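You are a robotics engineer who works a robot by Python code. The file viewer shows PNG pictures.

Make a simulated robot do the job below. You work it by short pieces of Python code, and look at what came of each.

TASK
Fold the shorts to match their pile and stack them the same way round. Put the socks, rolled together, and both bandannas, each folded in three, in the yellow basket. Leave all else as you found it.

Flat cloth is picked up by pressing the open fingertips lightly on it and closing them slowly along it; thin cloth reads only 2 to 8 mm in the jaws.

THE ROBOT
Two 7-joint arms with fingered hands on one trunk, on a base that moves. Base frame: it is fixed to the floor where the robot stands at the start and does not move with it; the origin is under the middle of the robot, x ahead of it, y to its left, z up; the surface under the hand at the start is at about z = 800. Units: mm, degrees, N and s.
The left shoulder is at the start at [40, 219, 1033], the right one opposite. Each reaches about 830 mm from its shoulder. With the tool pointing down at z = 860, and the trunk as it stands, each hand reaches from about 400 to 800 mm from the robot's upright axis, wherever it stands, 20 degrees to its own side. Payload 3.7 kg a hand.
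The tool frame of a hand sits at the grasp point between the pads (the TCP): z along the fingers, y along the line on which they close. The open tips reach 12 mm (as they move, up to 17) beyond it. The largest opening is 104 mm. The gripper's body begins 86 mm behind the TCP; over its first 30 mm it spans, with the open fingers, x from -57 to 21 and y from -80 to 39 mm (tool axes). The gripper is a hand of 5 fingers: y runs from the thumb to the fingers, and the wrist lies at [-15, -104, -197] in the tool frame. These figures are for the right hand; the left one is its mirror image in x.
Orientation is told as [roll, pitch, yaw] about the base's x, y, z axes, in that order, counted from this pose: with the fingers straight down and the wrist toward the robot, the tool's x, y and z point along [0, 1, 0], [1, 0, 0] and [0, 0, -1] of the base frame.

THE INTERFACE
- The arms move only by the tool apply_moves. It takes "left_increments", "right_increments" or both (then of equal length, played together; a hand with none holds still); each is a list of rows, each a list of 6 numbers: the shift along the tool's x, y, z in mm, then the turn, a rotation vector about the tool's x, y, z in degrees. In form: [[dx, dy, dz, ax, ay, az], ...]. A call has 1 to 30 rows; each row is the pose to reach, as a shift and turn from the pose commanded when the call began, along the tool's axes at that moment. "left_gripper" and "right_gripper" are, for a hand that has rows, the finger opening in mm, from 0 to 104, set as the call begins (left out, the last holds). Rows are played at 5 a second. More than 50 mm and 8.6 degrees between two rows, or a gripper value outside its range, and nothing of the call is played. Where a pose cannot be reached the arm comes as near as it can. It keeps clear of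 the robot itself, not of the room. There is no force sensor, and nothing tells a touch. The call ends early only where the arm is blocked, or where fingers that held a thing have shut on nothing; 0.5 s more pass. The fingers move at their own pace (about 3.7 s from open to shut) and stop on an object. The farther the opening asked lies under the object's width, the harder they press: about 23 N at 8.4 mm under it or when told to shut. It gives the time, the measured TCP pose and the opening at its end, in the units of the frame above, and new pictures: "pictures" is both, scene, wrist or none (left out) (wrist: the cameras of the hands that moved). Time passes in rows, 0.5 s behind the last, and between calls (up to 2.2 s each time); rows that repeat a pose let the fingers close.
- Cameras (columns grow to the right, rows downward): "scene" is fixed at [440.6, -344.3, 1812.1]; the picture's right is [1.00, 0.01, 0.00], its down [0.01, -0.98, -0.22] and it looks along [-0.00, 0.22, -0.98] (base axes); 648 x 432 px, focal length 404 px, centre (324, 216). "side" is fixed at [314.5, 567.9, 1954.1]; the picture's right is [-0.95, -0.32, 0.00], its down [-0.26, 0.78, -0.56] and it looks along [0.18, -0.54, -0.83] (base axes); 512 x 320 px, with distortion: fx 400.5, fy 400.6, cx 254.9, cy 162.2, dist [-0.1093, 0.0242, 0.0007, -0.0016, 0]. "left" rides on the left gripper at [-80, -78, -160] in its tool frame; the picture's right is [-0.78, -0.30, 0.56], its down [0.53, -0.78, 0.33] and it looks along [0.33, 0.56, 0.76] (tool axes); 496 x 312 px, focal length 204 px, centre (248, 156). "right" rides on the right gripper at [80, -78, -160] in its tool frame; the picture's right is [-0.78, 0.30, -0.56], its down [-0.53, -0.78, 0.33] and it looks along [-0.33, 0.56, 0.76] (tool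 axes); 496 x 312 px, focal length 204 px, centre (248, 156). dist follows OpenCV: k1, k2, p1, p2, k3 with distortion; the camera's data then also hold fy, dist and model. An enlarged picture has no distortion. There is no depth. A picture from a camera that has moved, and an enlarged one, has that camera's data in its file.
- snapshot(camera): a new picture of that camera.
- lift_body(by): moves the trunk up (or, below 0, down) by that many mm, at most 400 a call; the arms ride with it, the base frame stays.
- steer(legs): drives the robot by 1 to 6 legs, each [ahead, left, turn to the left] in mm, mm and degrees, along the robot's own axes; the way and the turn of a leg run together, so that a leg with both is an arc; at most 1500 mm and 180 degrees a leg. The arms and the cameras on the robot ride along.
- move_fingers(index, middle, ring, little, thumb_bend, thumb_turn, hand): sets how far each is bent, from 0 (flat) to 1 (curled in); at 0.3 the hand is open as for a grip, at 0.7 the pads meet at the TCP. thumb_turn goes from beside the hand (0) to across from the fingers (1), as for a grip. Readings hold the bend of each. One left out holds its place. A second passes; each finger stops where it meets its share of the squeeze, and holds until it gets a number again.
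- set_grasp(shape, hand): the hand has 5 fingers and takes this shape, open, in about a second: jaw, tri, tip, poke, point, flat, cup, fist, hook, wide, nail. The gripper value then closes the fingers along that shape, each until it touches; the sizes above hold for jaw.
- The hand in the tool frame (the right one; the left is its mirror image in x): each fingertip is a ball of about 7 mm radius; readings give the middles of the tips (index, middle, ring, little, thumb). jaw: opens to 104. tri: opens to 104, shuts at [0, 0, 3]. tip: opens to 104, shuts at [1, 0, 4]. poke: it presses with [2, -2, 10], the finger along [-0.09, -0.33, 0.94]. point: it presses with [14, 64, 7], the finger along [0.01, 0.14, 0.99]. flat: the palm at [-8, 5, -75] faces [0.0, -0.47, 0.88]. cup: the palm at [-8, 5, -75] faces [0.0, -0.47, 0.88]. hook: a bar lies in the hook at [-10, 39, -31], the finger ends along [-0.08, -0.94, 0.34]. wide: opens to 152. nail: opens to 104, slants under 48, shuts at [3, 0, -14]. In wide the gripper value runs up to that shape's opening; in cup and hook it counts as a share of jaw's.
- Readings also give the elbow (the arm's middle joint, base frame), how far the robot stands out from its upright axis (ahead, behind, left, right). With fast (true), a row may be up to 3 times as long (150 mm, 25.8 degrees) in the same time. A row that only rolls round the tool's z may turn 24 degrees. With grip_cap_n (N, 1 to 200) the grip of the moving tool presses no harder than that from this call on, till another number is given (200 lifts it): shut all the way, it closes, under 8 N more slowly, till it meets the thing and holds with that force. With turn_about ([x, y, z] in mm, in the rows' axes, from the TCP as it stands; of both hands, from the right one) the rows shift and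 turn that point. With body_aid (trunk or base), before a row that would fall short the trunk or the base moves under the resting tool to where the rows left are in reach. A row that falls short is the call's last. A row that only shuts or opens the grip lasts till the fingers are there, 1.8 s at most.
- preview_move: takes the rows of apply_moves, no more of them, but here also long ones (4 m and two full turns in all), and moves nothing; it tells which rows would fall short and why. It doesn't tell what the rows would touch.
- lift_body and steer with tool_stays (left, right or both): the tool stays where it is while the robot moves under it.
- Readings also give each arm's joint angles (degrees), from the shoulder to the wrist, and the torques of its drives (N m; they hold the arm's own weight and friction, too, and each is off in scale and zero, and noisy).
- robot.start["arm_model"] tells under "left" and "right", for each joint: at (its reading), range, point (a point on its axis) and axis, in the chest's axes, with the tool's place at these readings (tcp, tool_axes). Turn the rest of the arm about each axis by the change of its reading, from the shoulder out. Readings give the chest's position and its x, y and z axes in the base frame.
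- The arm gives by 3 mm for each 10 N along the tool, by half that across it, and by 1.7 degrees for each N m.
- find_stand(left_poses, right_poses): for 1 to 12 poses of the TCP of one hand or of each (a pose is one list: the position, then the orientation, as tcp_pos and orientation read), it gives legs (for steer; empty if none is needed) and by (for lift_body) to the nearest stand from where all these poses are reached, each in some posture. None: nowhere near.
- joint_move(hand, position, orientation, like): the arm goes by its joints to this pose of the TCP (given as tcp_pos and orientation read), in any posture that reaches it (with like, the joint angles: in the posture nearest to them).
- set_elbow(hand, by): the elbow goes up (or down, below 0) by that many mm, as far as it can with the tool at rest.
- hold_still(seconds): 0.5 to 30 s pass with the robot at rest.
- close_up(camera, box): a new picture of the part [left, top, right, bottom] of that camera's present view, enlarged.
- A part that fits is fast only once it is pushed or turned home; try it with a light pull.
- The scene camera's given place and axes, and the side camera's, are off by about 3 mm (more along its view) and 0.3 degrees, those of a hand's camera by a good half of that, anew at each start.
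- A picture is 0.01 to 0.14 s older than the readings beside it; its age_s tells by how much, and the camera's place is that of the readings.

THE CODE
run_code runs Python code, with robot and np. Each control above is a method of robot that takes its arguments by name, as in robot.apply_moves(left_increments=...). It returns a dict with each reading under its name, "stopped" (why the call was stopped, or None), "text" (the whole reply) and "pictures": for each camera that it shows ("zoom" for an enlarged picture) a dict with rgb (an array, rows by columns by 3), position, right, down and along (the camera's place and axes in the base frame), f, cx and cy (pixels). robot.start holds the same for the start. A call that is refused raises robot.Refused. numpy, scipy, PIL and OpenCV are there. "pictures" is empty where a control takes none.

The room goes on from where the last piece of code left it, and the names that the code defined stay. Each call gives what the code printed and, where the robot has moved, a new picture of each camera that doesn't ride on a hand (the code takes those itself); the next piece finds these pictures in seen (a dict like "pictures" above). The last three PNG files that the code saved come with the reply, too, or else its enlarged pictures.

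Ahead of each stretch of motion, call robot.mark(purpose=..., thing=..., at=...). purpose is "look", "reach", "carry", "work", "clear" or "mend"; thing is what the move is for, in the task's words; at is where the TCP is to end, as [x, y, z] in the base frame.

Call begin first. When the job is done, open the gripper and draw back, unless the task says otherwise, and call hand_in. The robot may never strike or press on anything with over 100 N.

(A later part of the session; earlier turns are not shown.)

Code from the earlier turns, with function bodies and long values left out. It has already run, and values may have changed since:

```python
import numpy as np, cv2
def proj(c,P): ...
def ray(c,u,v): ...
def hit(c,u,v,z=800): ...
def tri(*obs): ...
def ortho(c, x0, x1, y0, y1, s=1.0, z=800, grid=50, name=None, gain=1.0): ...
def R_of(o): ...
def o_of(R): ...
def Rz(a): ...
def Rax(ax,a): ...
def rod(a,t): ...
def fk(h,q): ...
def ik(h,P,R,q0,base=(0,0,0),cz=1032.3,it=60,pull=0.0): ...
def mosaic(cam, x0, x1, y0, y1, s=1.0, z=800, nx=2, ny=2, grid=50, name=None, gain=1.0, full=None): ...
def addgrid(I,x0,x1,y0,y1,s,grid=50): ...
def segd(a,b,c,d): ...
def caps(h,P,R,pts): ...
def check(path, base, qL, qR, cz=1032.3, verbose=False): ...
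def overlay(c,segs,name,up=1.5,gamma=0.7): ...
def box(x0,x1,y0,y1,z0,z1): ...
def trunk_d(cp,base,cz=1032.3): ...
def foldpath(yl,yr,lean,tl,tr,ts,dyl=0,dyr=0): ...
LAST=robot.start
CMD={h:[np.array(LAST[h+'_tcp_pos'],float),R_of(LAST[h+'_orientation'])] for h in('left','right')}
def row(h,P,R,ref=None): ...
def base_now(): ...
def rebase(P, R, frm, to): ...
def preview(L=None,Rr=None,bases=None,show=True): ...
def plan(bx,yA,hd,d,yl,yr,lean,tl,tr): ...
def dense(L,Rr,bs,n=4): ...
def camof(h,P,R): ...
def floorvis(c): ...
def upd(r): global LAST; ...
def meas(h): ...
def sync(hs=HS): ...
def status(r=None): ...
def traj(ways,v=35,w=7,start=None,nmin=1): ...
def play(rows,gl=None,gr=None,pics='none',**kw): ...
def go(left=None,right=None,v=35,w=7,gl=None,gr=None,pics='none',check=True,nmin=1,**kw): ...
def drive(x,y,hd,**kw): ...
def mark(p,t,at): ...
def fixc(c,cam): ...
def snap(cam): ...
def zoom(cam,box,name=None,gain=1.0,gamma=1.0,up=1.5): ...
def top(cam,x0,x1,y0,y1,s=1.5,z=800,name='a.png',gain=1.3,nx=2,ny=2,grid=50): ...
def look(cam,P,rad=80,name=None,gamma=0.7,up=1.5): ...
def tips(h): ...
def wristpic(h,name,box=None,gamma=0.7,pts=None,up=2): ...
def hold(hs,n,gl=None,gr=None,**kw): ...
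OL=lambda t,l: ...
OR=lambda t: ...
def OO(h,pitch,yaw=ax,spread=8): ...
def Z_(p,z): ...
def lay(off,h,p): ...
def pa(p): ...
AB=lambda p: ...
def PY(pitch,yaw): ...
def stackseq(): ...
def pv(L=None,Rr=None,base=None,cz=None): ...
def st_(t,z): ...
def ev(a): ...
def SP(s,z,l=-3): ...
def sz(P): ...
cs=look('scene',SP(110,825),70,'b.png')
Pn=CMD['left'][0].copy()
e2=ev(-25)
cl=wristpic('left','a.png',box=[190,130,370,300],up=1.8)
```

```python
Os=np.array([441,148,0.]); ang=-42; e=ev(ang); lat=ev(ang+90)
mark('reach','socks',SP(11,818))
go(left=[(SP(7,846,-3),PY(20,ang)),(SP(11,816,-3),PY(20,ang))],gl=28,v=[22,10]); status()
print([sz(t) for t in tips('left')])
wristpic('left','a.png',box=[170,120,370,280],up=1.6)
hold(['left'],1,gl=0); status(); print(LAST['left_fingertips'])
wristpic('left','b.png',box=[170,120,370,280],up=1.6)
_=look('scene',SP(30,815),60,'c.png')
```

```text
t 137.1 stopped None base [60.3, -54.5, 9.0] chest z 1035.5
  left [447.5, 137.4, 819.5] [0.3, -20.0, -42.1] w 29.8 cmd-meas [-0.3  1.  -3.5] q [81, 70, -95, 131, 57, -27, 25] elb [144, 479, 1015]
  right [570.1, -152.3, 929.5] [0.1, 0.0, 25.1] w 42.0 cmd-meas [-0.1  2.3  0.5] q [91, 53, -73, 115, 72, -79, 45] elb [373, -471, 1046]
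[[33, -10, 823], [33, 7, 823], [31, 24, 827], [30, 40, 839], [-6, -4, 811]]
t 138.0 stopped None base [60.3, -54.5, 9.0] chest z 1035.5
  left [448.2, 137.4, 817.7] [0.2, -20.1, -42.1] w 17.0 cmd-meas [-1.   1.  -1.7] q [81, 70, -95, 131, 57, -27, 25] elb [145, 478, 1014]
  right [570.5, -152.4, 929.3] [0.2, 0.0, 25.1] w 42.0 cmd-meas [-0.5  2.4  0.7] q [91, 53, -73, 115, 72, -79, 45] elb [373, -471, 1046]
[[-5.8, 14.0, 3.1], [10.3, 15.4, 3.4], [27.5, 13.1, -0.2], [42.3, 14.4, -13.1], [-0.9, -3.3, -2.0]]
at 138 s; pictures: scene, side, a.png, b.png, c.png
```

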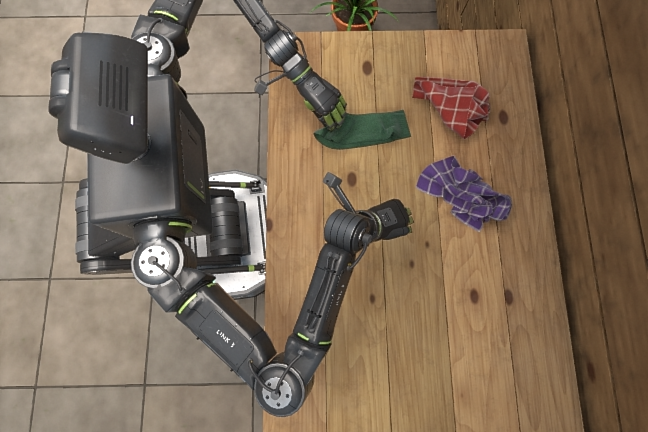

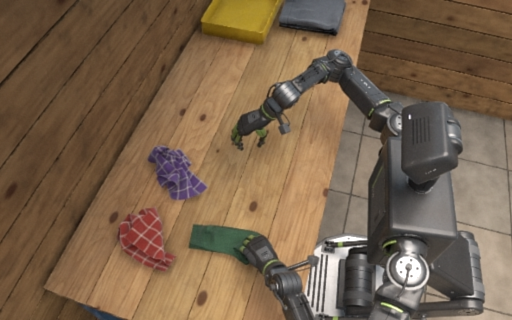

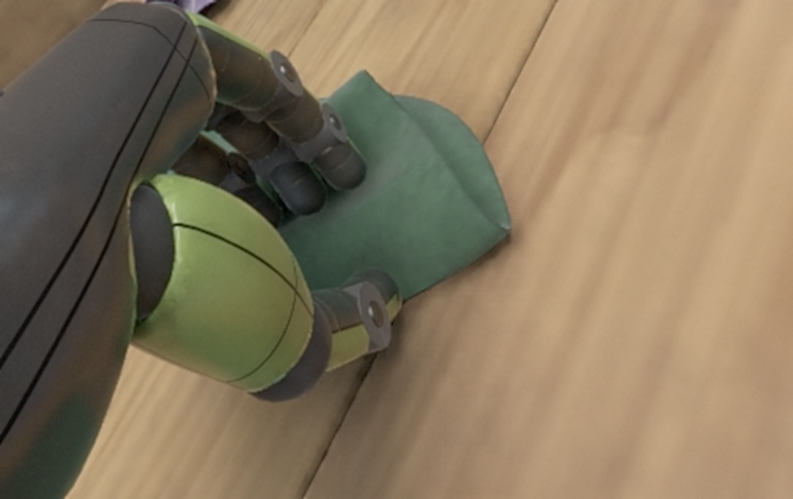

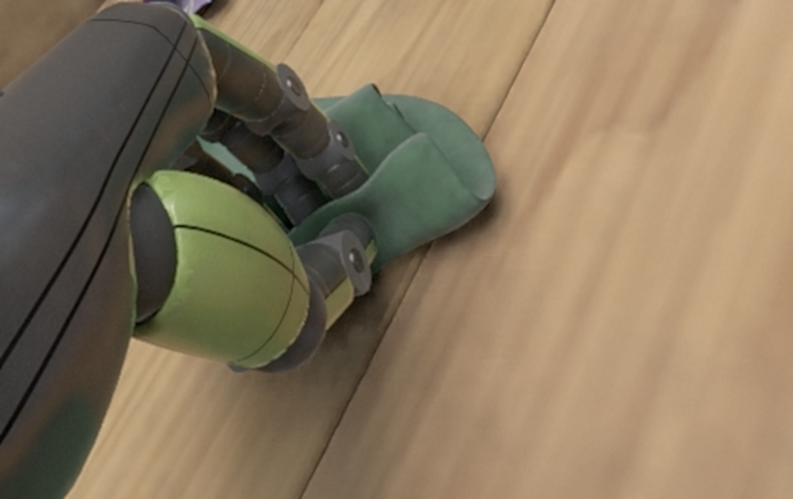

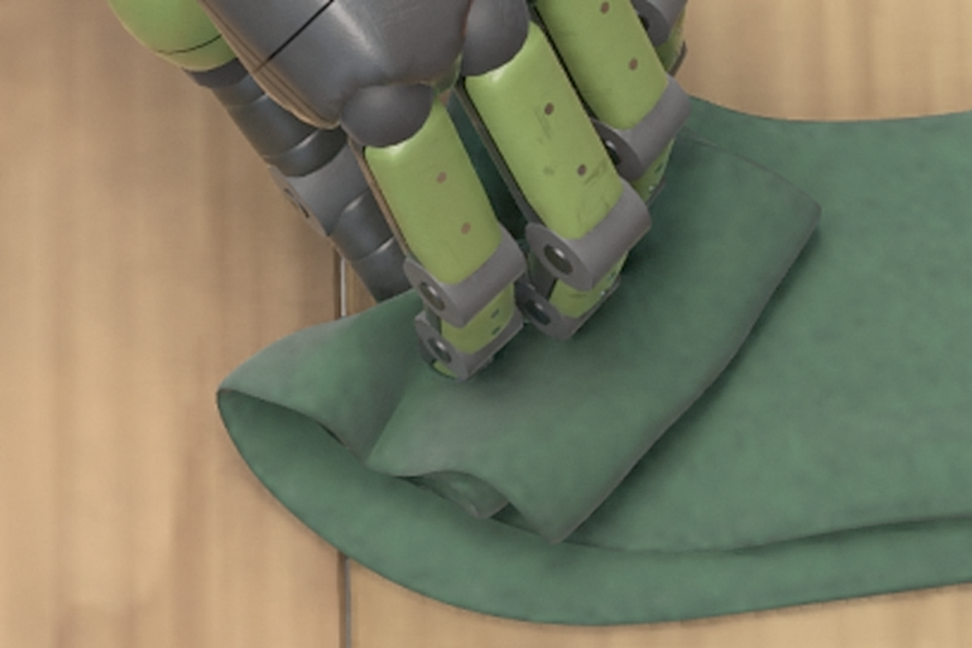

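```python
mark('work','socks',[556,125,842])
go(left=[([450,137,842],PY(0,-38)),([468,133,866],PY(-30,-27)),([492,128,870],PY(-48,-15)),([522,125,863],PY(-51,-5)),([545,125,851],PY(-50,2)),([557,126,841],PY(-46,6))],v=14,w=7.5); status(); print(LAST['left_fingertips'])
cl=wristpic('left','a.png',box=[195,130,345,260],up=2)
cs=look('scene',[530,125,825],70,'b.png')
_=look('side',[530,125,825],70,'c.png')
```

```text
t 141.7 stopped None base [60.3, -54.5, 9.0] chest z 1035.6
  left [558.0, 123.8, 841.4] [0.1, 45.9, 6.0] w 4.0 cmd-meas [-1.   2.2 -0.4] q [97, 15, -101, 56, 106, -93, 37] elb [363, 282, 1071]
  right [570.8, -153.1, 928.9] [0.2, 0.0, 25.1] w 42.0 cmd-meas [-0.8  3.1  1.1] q [91, 53, -73, 115, 72, -79, 45] elb [373, -472, 1047]
[[-3.6, 11.7, 4.2], [11.2, 9.3, 3.7], [27.3, 4.6, 0.4], [42.8, 5.3, -12.8], [1.1, -4.6, 0.8]]
at 142 s; pictures: scene, side, a.png, b.png, c.png
```

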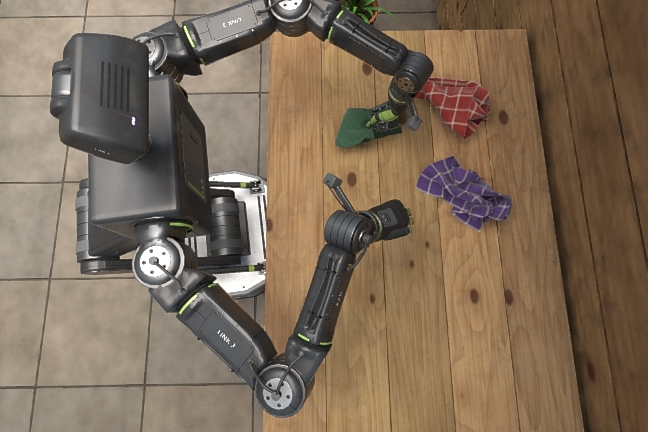

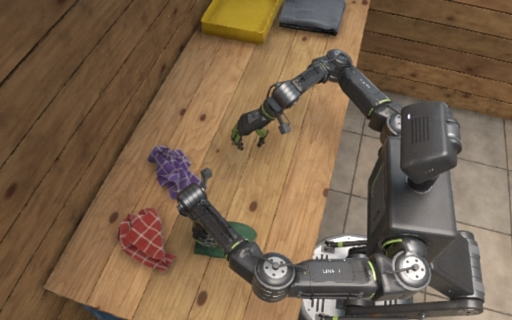

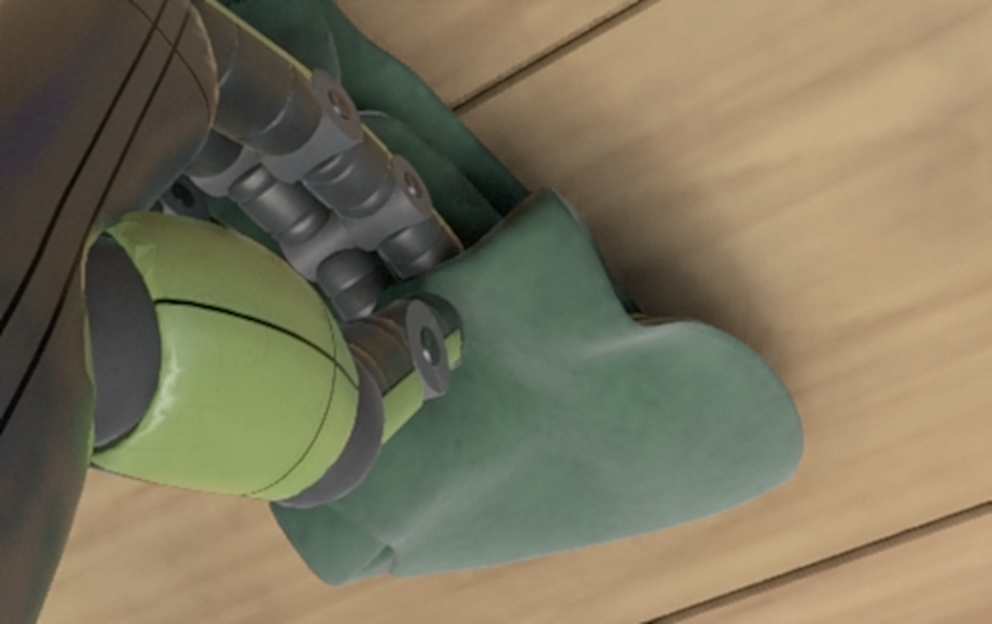

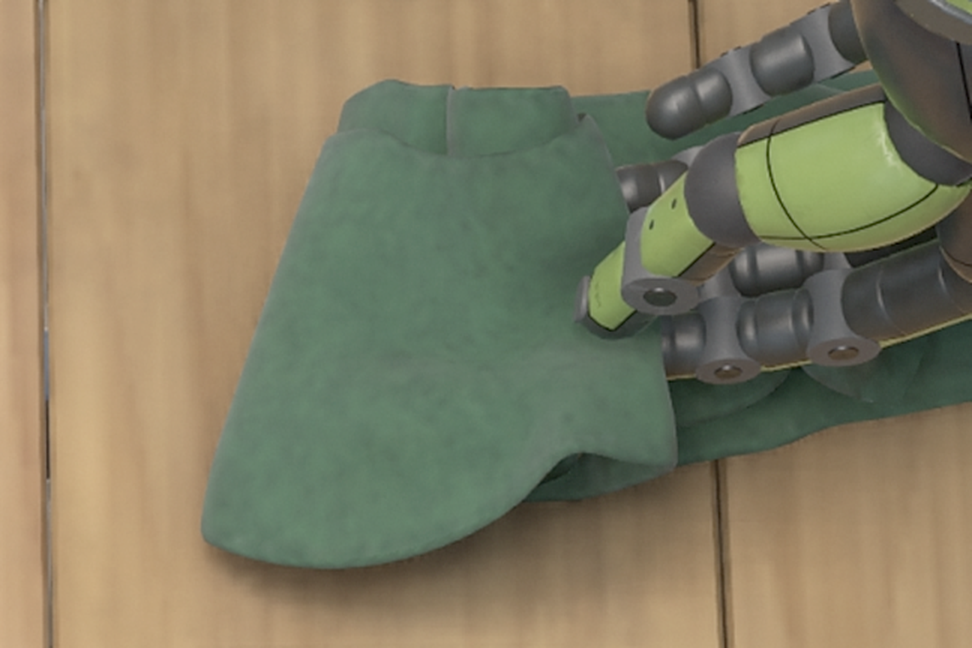

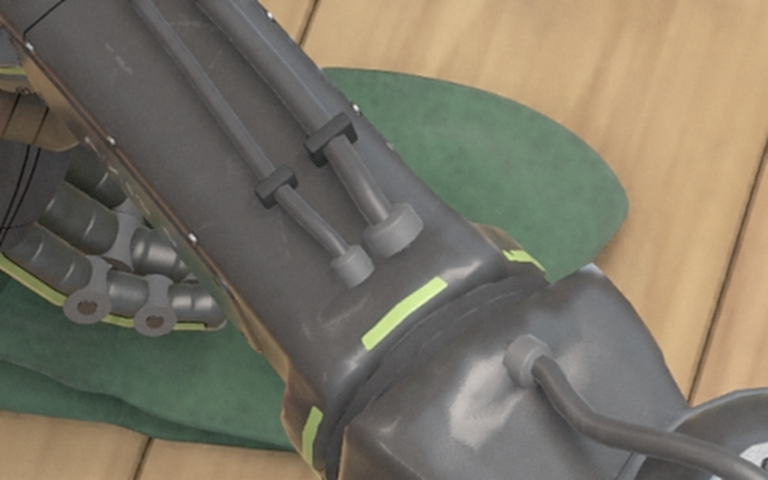

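```python
Pn=CMD['left'][0].copy(); e2=ev(6)
go(left=[(Pn+4*e2+[0,0,0],PY(-42,6)),(Pn+16*e2+[0,0,1],PY(-30,6)),(Pn+22*e2+[0,0,26],PY(-15,4)),(np.array([490,122,892.]),PY(16,-10))],v=[2,5,14,28],w=[2,6,8,8],gl=38); status()
cl=wristpic('left','a.png',box=[190,130,370,300],up=1.8)
_=top('scene',420,700,30,230,3.2,z=815,name='b.png')
_=look('side',[540,125,815],70,'c.png')
```

```text
t 144.9 stopped None base [60.3, -54.5, 9.0] chest z 1035.7
  left [490.3, 120.5, 893.1] [0.1, -16.1, -10.1] w 40.2 cmd-meas [-0.3  1.5 -1.1] q [107, 51, -105, 135, 44, -64, 80] elb [236, 434, 1095]
  right [571.2, -152.2, 929.1] [0.2, 0.0, 25.1] w 42.0 cmd-meas [-1.2  2.2  0.9] q [91, 53, -74, 115, 72, -79, 45] elb [373, -471, 1046]
at 145 s; pictures: scene, side, a.png, b.png, c.png
```

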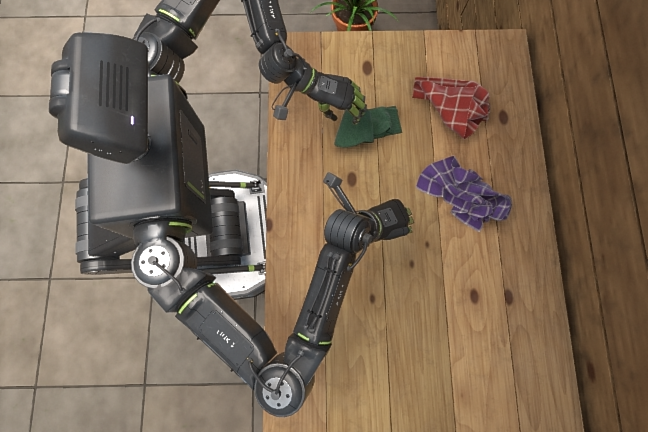

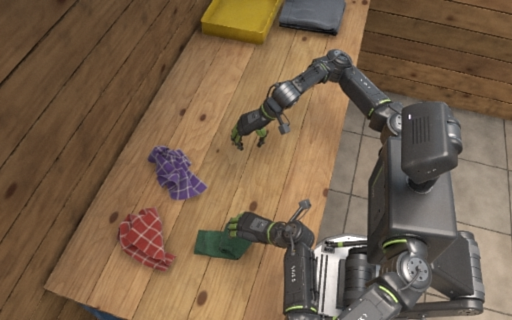

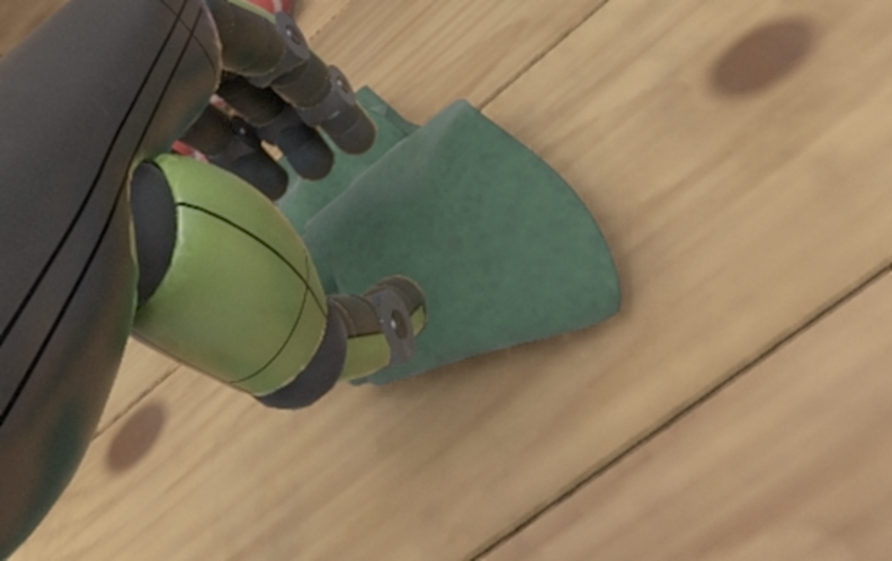

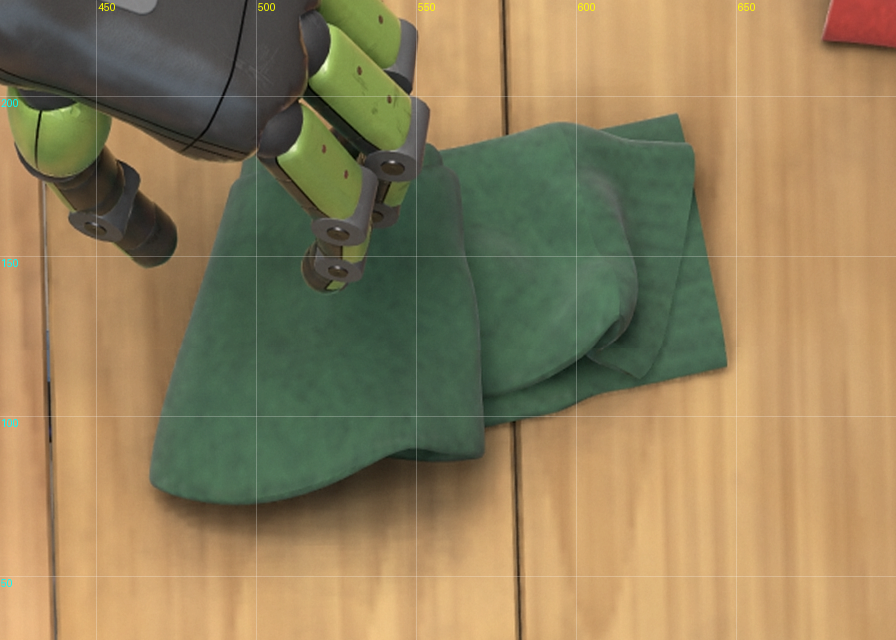

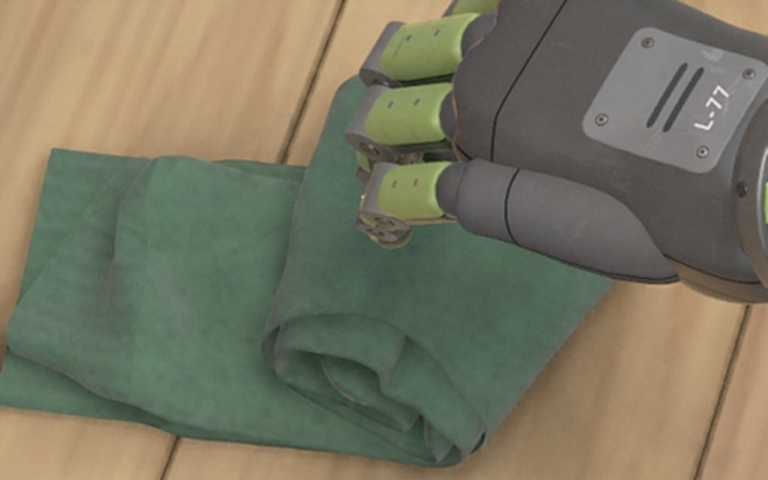

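```python
Os=np.array([483,132,0.]); ang=-12; e=ev(ang); lat=ev(ang+90)
path4=[([492,130,838],PY(0,-8)),([488,131,857],PY(-25,0)),([506,133,868],PY(-45,6)),([535,137,865],PY(-50,10)),([560,141,855],PY(-50,11)),([575,144,847],PY(-46,11))]
print(pv([(SP(13,850,-3),PY(19,ang)),(SP(17,818,-3),PY(19,ang))]+path4))
mark('reach','socks',SP(17,820))
go(left=[(SP(13,850,-3),PY(19,ang)),(SP(17,818,-3),PY(19,ang))],v=[22,10]); status()
print([sz(t) for t in tips('left')])
wristpic('left','a.png',box=[170,120,370,280],up=1.6)
hold(['left'],1,gl=0); status(); print(LAST['left_fingertips'])
wristpic('left','b.png',box=[170,120,370,280],up=1.6)
_=look('scene',SP(50,815),70,'c.png')
```

```text
[]
t 146.5 stopped None base [60.3, -54.5, 9.0] chest z 1033.4
  left [499.2, 124.1, 819.4] [0.2, -19.2, -12.0] w 33.4 cmd-meas [-0.2  1.4 -1.4] q [95, 52, -110, 133, 22, -59, 85] elb [239, 438, 1044]
  right [570.8, -152.3, 929.3] [0.2, 0.0, 25.1] w 42.0 cmd-meas [-0.8  2.3  0.7] q [92, 53, -73, 115, 72, -79, 45] elb [373, -471, 1045]
[[40, -10, 823], [41, 7, 824], [39, 23, 826], [35, 38, 838], [1, -6, 811]]
t 147.8 stopped None base [60.3, -54.5, 9.0] chest z 1033.4
  left [499.1, 124.0, 819.6] [0.2, -19.2, -12.1] w 20.2 cmd-meas [-0.1  1.5 -1.6] q [95, 52, -110, 133, 22, -59, 85] elb [239, 438, 1044]
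  right [570.7, -152.4, 929.3] [0.2, 0.0, 25.1] w 42.0 cmd-meas [-0.7  2.4  0.7] q [92, 53, -73, 115, 72, -79, 45] elb [373, -471, 1045]
[[-4.4, 15.7, 2.1], [10.7, 16.2, 1.4], [27.7, 15.4, 1.1], [43.4, 15.9, -12.2], [-0.3, -6.1, -0.8]]
at 149 s; pictures: scene, side, a.png, b.png, c.png
```

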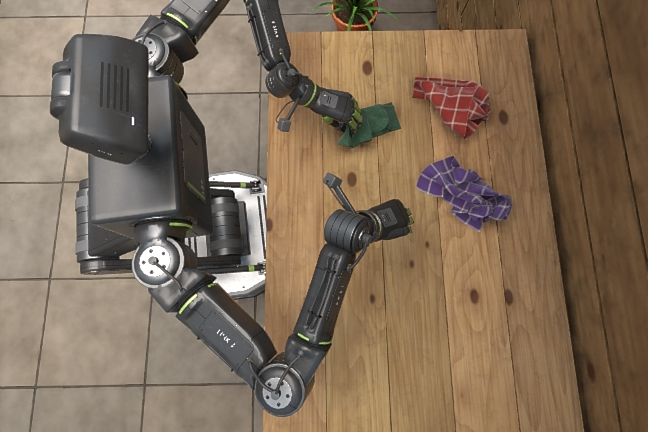

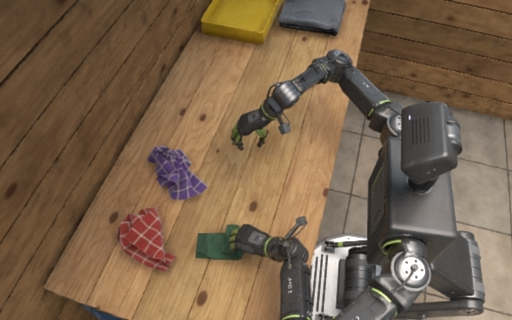

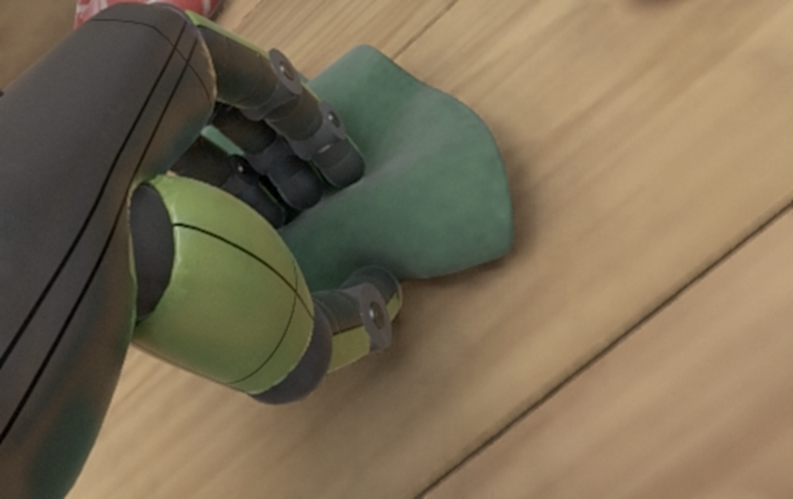

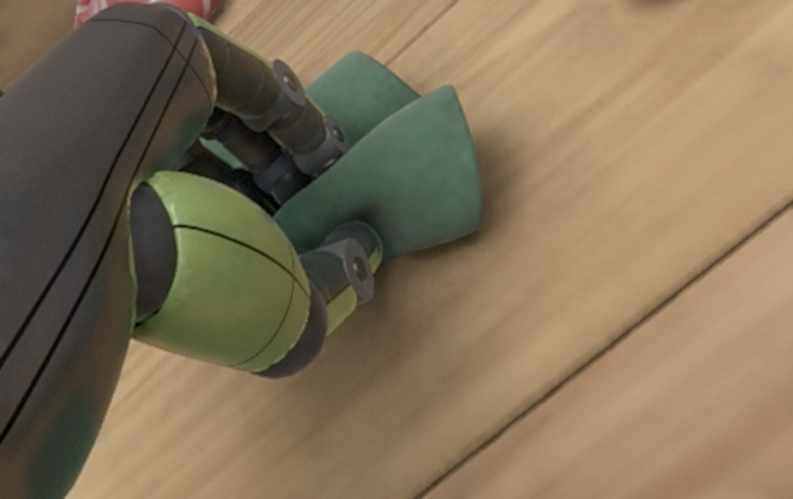

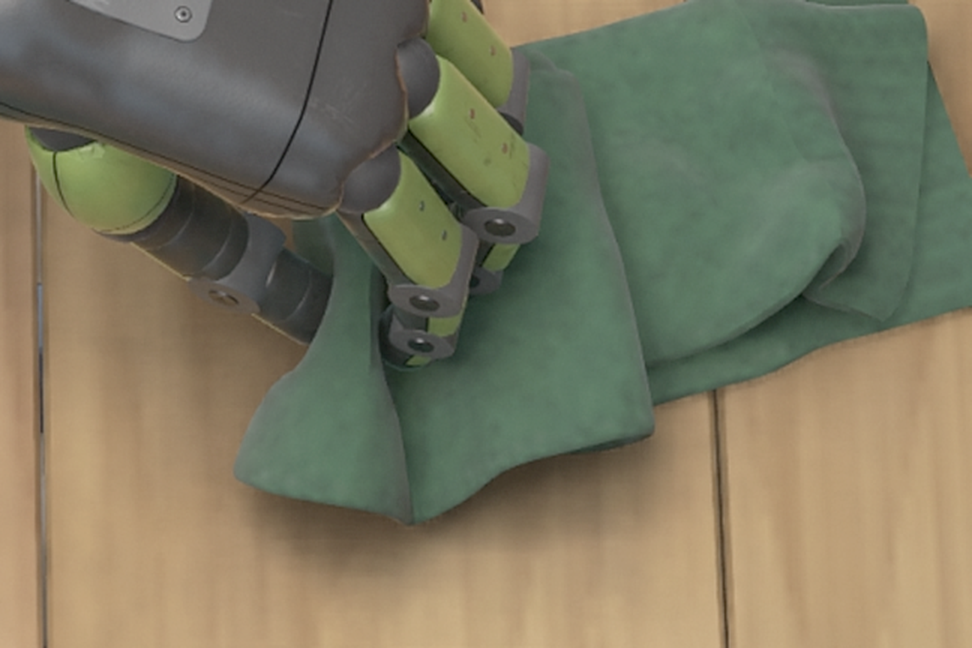

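```python
path4=[([495,126,838],PY(0,-6)),([494,128,856],PY(-25,3)),([512,133,867],PY(-45,10)),([542,140,865],PY(-50,14)),([567,146,856],PY(-50,15)),([583,150,848],PY(-46,15))]
mark('work','socks',path4[-1][0])
go(left=path4,v=14,w=7.5); status(); print(LAST['left_fingertips'])
cl=wristpic('left','a.png',box=[195,130,345,260],up=2)
cs=look('scene',[560,140,825],70,'b.png')
_=look('side',[560,140,825],70,'c.png')
```

```text
t 153.0 stopped None base [60.3, -54.5, 9.0] chest z 1035.7
  left [584.1, 147.8, 848.7] [0.3, 45.9, 15.2] w 6.5 cmd-meas [-1.1  2.2 -0.7] q [98, 13, -104, 46, 109, -94, 37] elb [366, 272, 1073]
  right [570.9, -153.1, 928.9] [0.2, 0.0, 25.1] w 42.0 cmd-meas [-0.9  3.1  1.1] q [91, 53, -73, 115, 72, -79, 45] elb [373, -472, 1047]
[[-5.0, 11.6, 4.3], [10.4, 9.7, 3.0], [28.5, 6.2, 0.7], [42.2, 5.8, -12.3], [-2.0, -8.1, 1.9]]
at 153 s; pictures: scene, side, a.png, b.png, c.png
```

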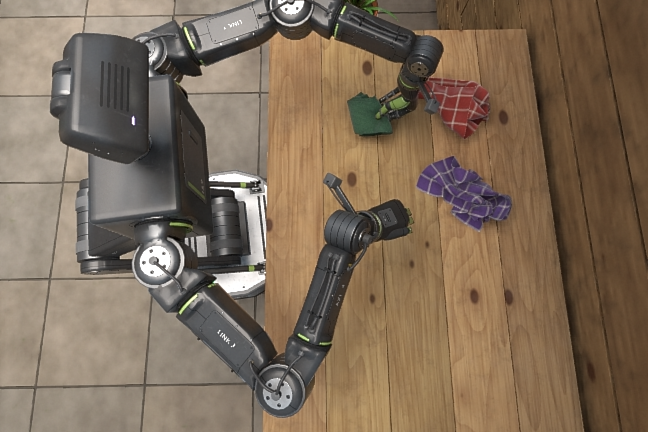

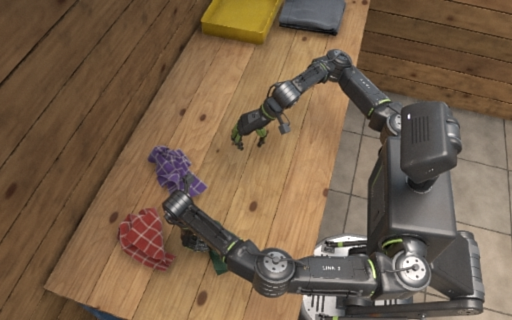

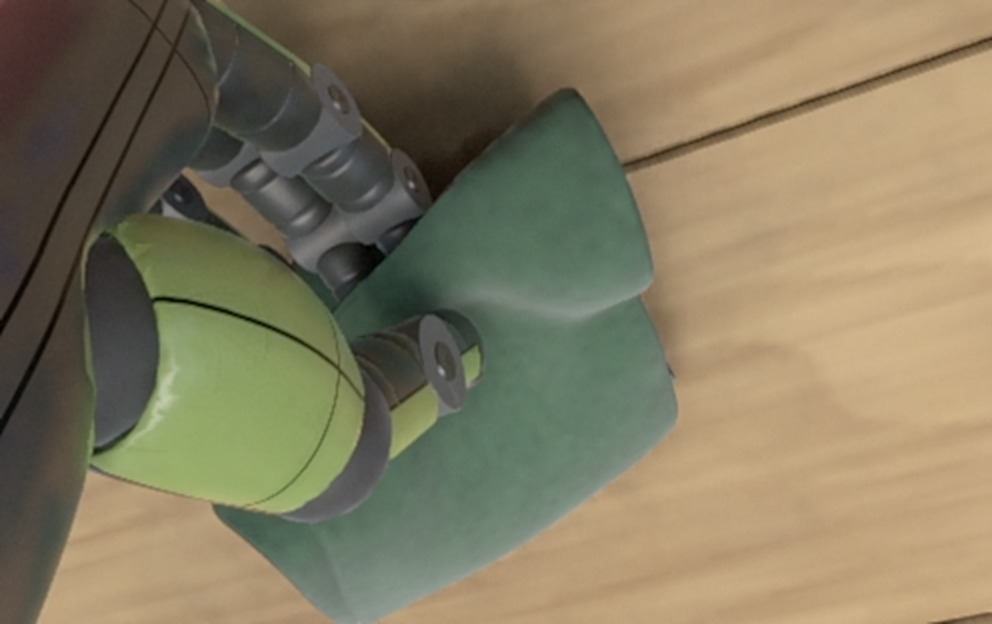

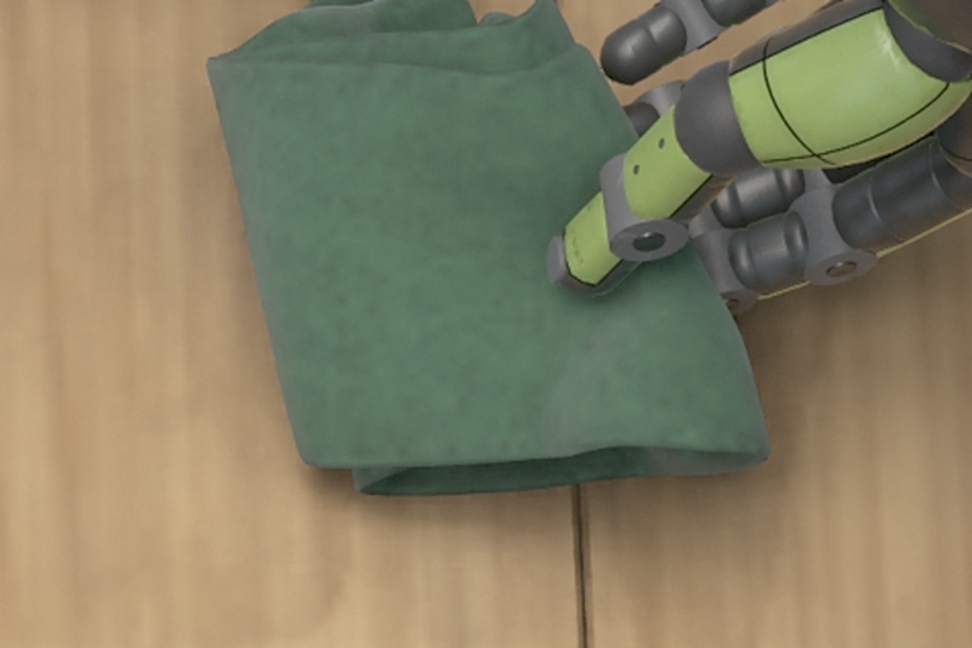

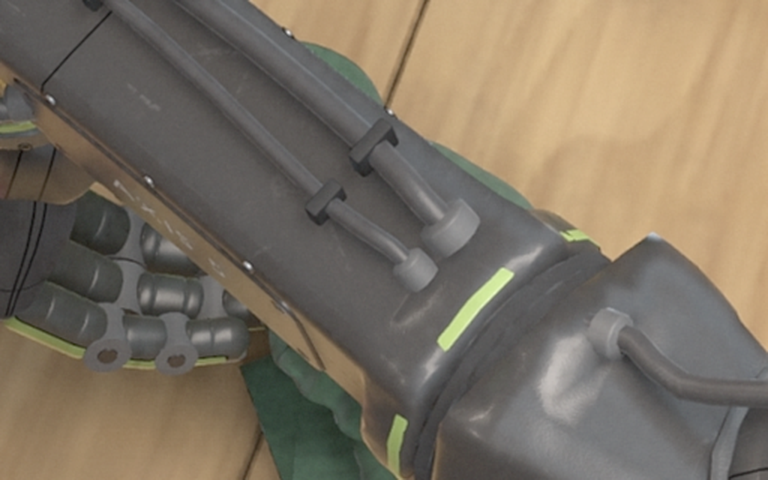

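```python
Pn=CMD['left'][0].copy(); e2=ev(15)
go(left=[(Pn+4*e2+[0,0,-1],PY(-42,15)),(Pn+18*e2+[0,0,-1],PY(-30,15)),(Pn+26*e2+[0,0,26],PY(-15,15)),(np.array([560,140,905.]),PY(5,14))],v=[2,5,14,25],w=[2,6,8,8],gl=70); status()
cl=wristpic('left','a.png',box=[190,130,370,300],up=1.8)
_=top('scene',440,700,50,250,3.2,z=825,name='b.png')
_=look('side',[560,145,820],70,'c.png')
```

```text
t 155.6 stopped None base [60.3, -54.5, 9.0] chest z 1035.6
  left [561.1, 138.2, 905.7] [0.2, -5.4, 14.0] w 69.6 cmd-meas [-1.1  1.8 -0.7] q [118, 33, -114, 111, 66, -70, 90] elb [286, 366, 1160]
  right [571.1, -152.8, 928.8] [0.2, 0.0, 25.1] w 42.0 cmd-meas [-1.1  2.8  1.2] q [91, 53, -73, 115, 72, -79, 45] elb [373, -471, 1046]
at 156 s; pictures: scene, side, a.png, b.png, c.png
```

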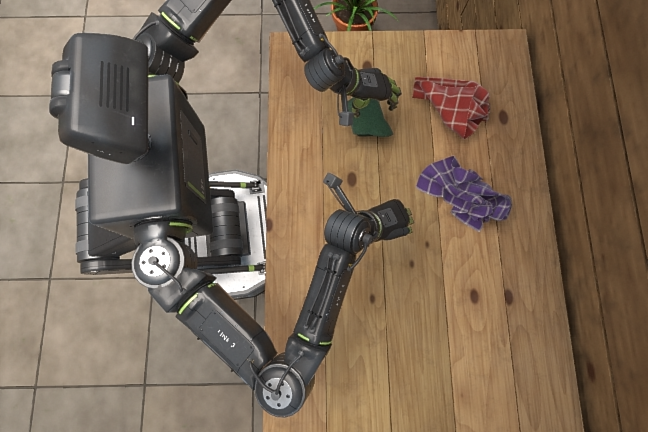

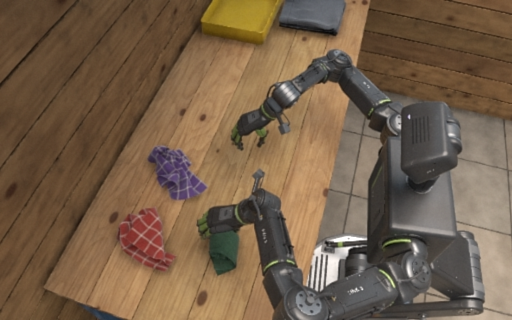

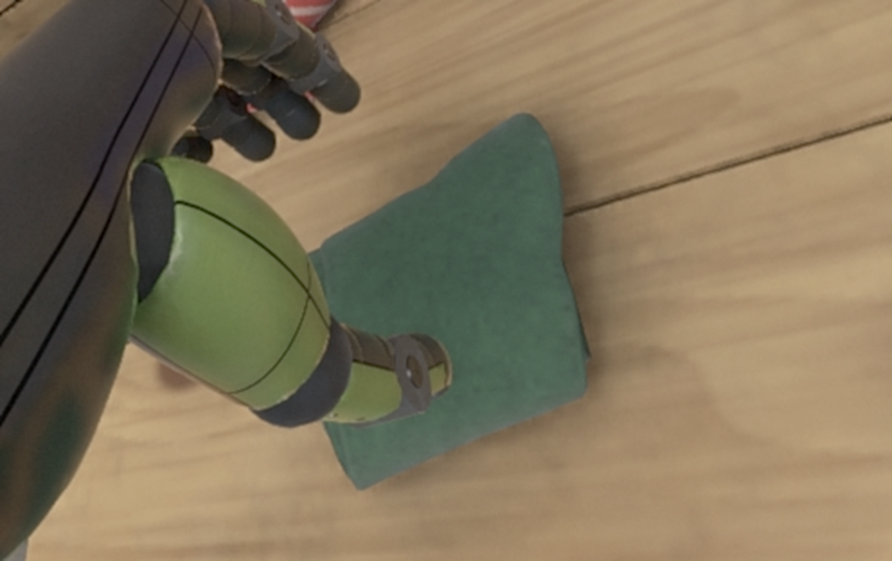

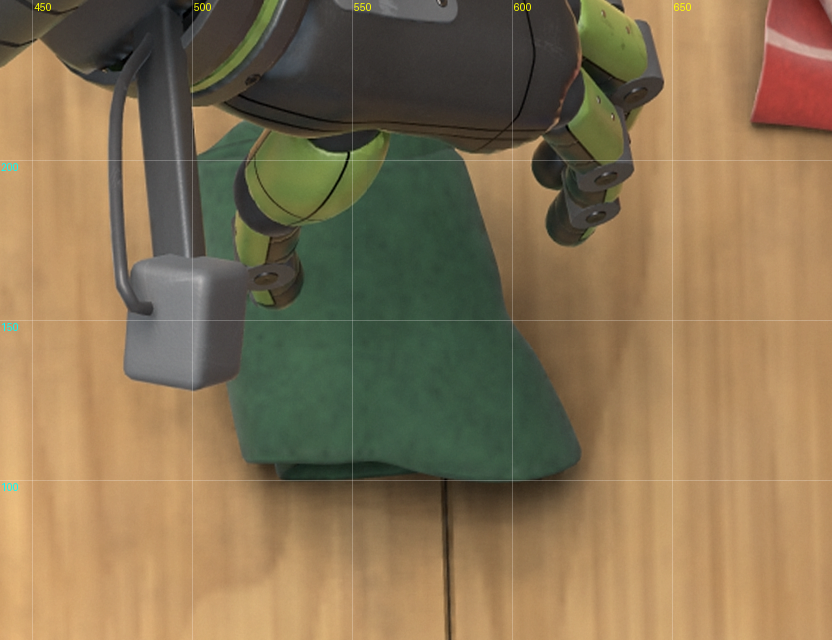

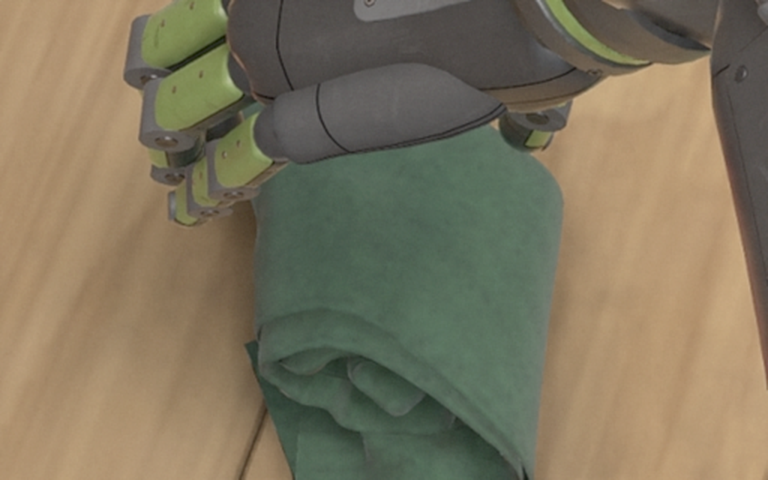

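```python
cs=look('side',[550,200,820],60,'a.png',up=1.9,gamma=0.55)
_=top('side',440,700,50,290,3.2,z=803,name='b.png',gain=1.5)
```

```text
at 156 s; pictures: a.png, b.png
```

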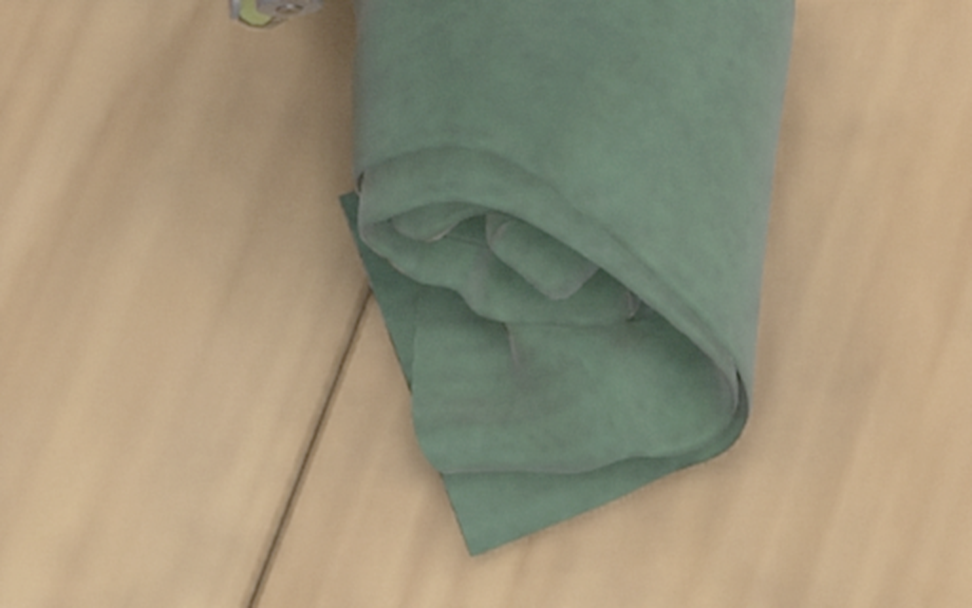

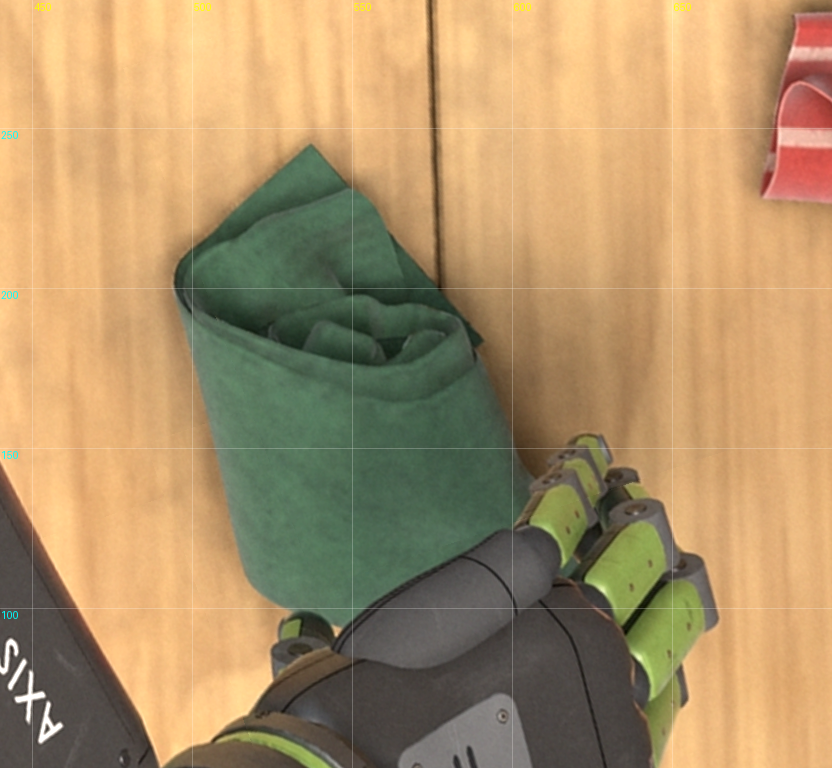

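```python
G=np.array([551,150,0.])
mark('reach','socks',Z_(G,813))
go(left=[(Z_(G,870),PY(2,15)),(Z_(G,835),PY(0,15)),(Z_(G,812),PY(0,15))],gl=104,v=[9,14,10]); status()
wristpic('left','a.png',box=[170,110,390,310],up=1.7)
hold(['left'],1,gl=42); status()
if LAST['left_grip_width']>50: hold(['left'],2); status()
wristpic('left','b.png',box=[170,110,390,310],up=1.7)
_=look('side',[550,170,830],70,'c.png',up=1.8,gamma=0.55)
```

```text
t 157.9 stopped None base [60.3, -54.5, 9.0] chest z 1036.0
  left [551.1, 148.4, 813.6] [0.2, -0.1, 14.9] w 101.9 cmd-meas [-0.1  1.6 -1.6] q [109, 34, -118, 111, 59, -66, 94] elb [302, 370, 1115]
  right [570.6, -152.9, 929.1] [0.2, 0.0, 25.1] w 42.0 cmd-meas [-0.6  2.9  0.9] q [91, 53, -73, 115, 72, -79, 45] elb [373, -472, 1047]
t 159.6 stopped None base [60.3, -54.5, 9.0] chest z 1036.0
  left [551.2, 148.3, 812.3] [0.2, 0.1, 15.0] w 27.7 cmd-meas [-0.2  1.7 -0.3] q [108, 34, -118, 111, 59, -66, 94] elb [302, 370, 1115]
  right [570.8, -152.7, 929.0] [0.2, 0.0, 25.1] w 42.0 cmd-meas [-0.8  2.7  1. ] q [91, 53, -73, 115, 72, -79, 45] elb [373, -471, 1047]
at 160 s; pictures: scene, side, a.png, b.png, c.png
```

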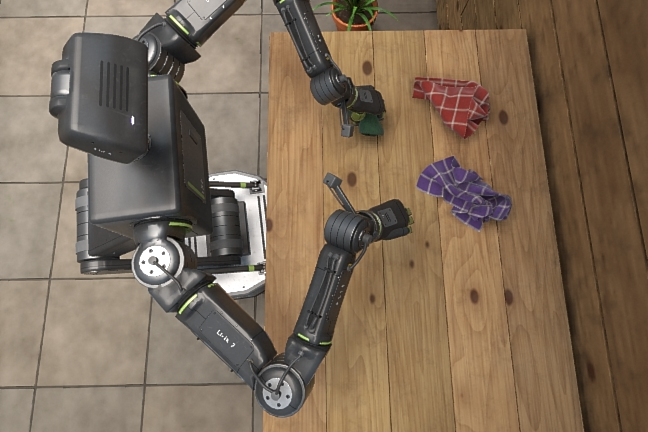

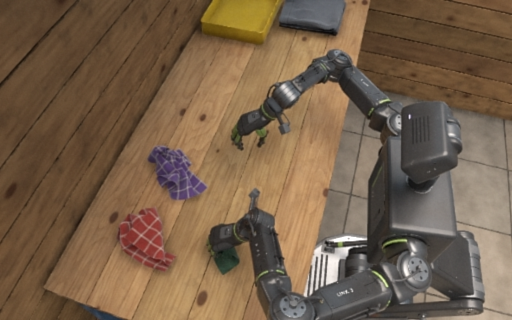

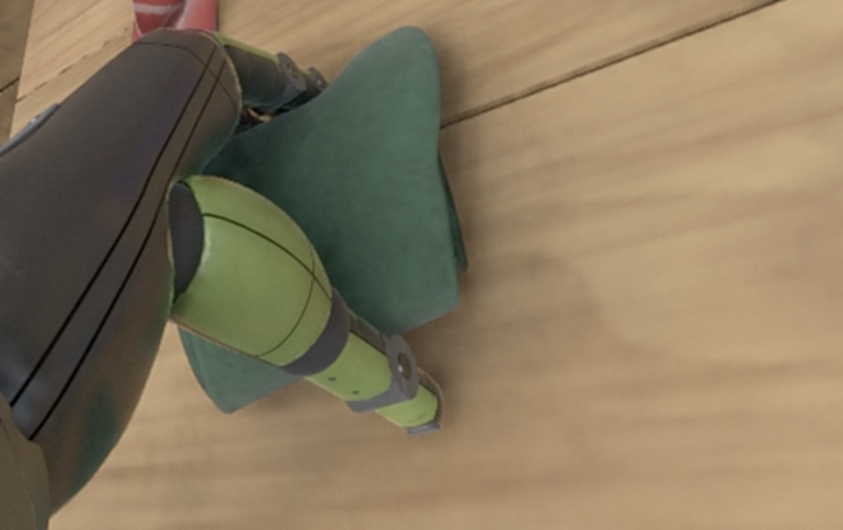

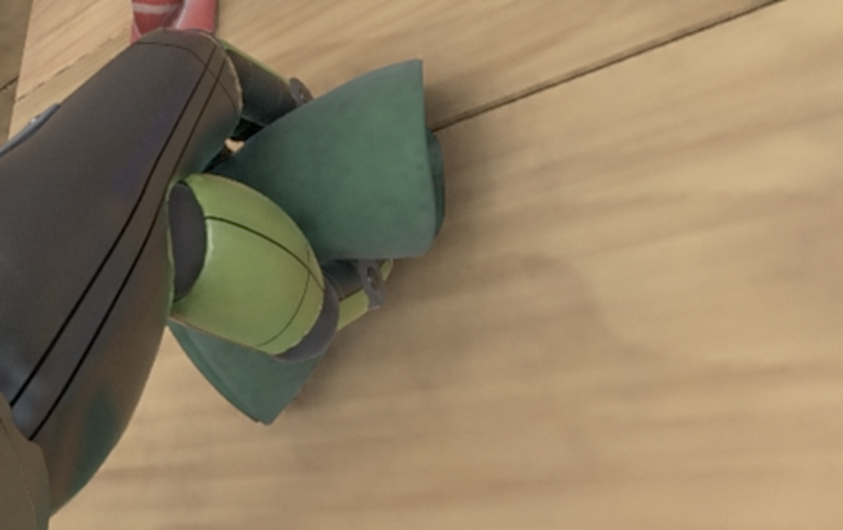

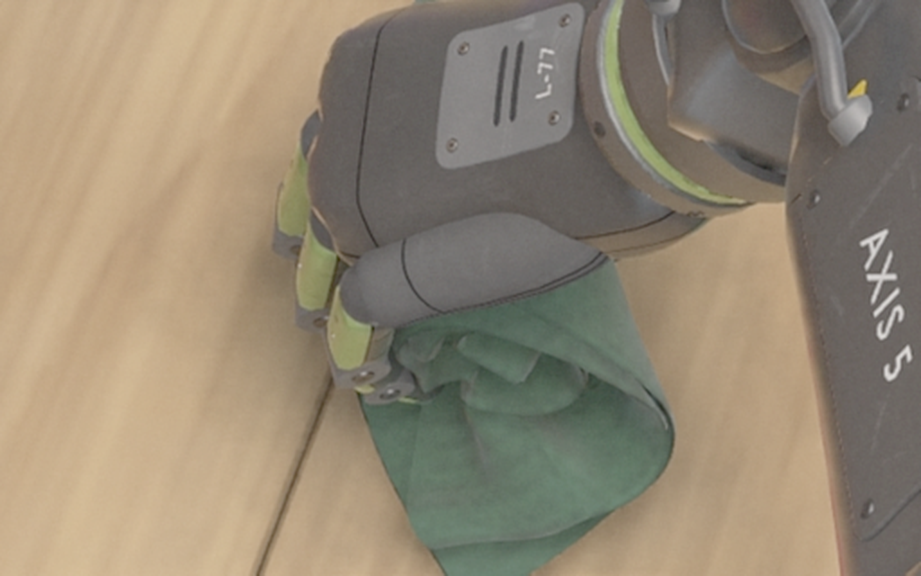

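```python
print(LAST['left_fingertips'],LAST['left_bend'])
mark('carry','socks',[800,-850,822])
go(left=[(Z_(G,835),PY(0,15)),([560,135,960],PY(0,8))],v=[12,28]); status(); print(LAST['left_fingertips'])
wristpic('left','a.png',box=[170,110,390,310],up=1.7)
_=look('scene',[560,135,945],80,'b.png',gamma=0.55)
_=look('side',[560,145,945],80,'c.png',up=1.8,gamma=0.55)
```

```text
[[-4.6, 14.9, 2.3], [11.3, 16.9, 1.5], [28.3, 17.9, 0.9], [43.4, 19.3, -12.1], [-1.4, -12.3, -0.1]] [0.65, 0.63, 0.62, 0.63, 0.61, 1.0]
t 162.2 stopped None base [60.3, -54.5, 9.0] chest z 1035.9
  left [560.0, 133.0, 961.1] [0.1, 0.1, 8.2] w 10.3 cmd-meas [ 0.   2.  -1.1] q [123, 34, -109, 104, 81, -70, 72] elb [274, 365, 1179]
  right [570.9, -152.7, 928.8] [0.2, 0.0, 25.1] w 42.0 cmd-meas [-0.9  2.7  1.2] q [91, 53, -73, 115, 72, -79, 45] elb [373, -471, 1047]
[[-6.0, 11.7, 4.2], [11.4, 9.9, 4.1], [26.7, 5.3, 0.4], [42.7, 6.8, -11.4], [-1.6, -18.5, 3.1]]
at 163 s; pictures: scene, side, a.png, b.png, c.png
```

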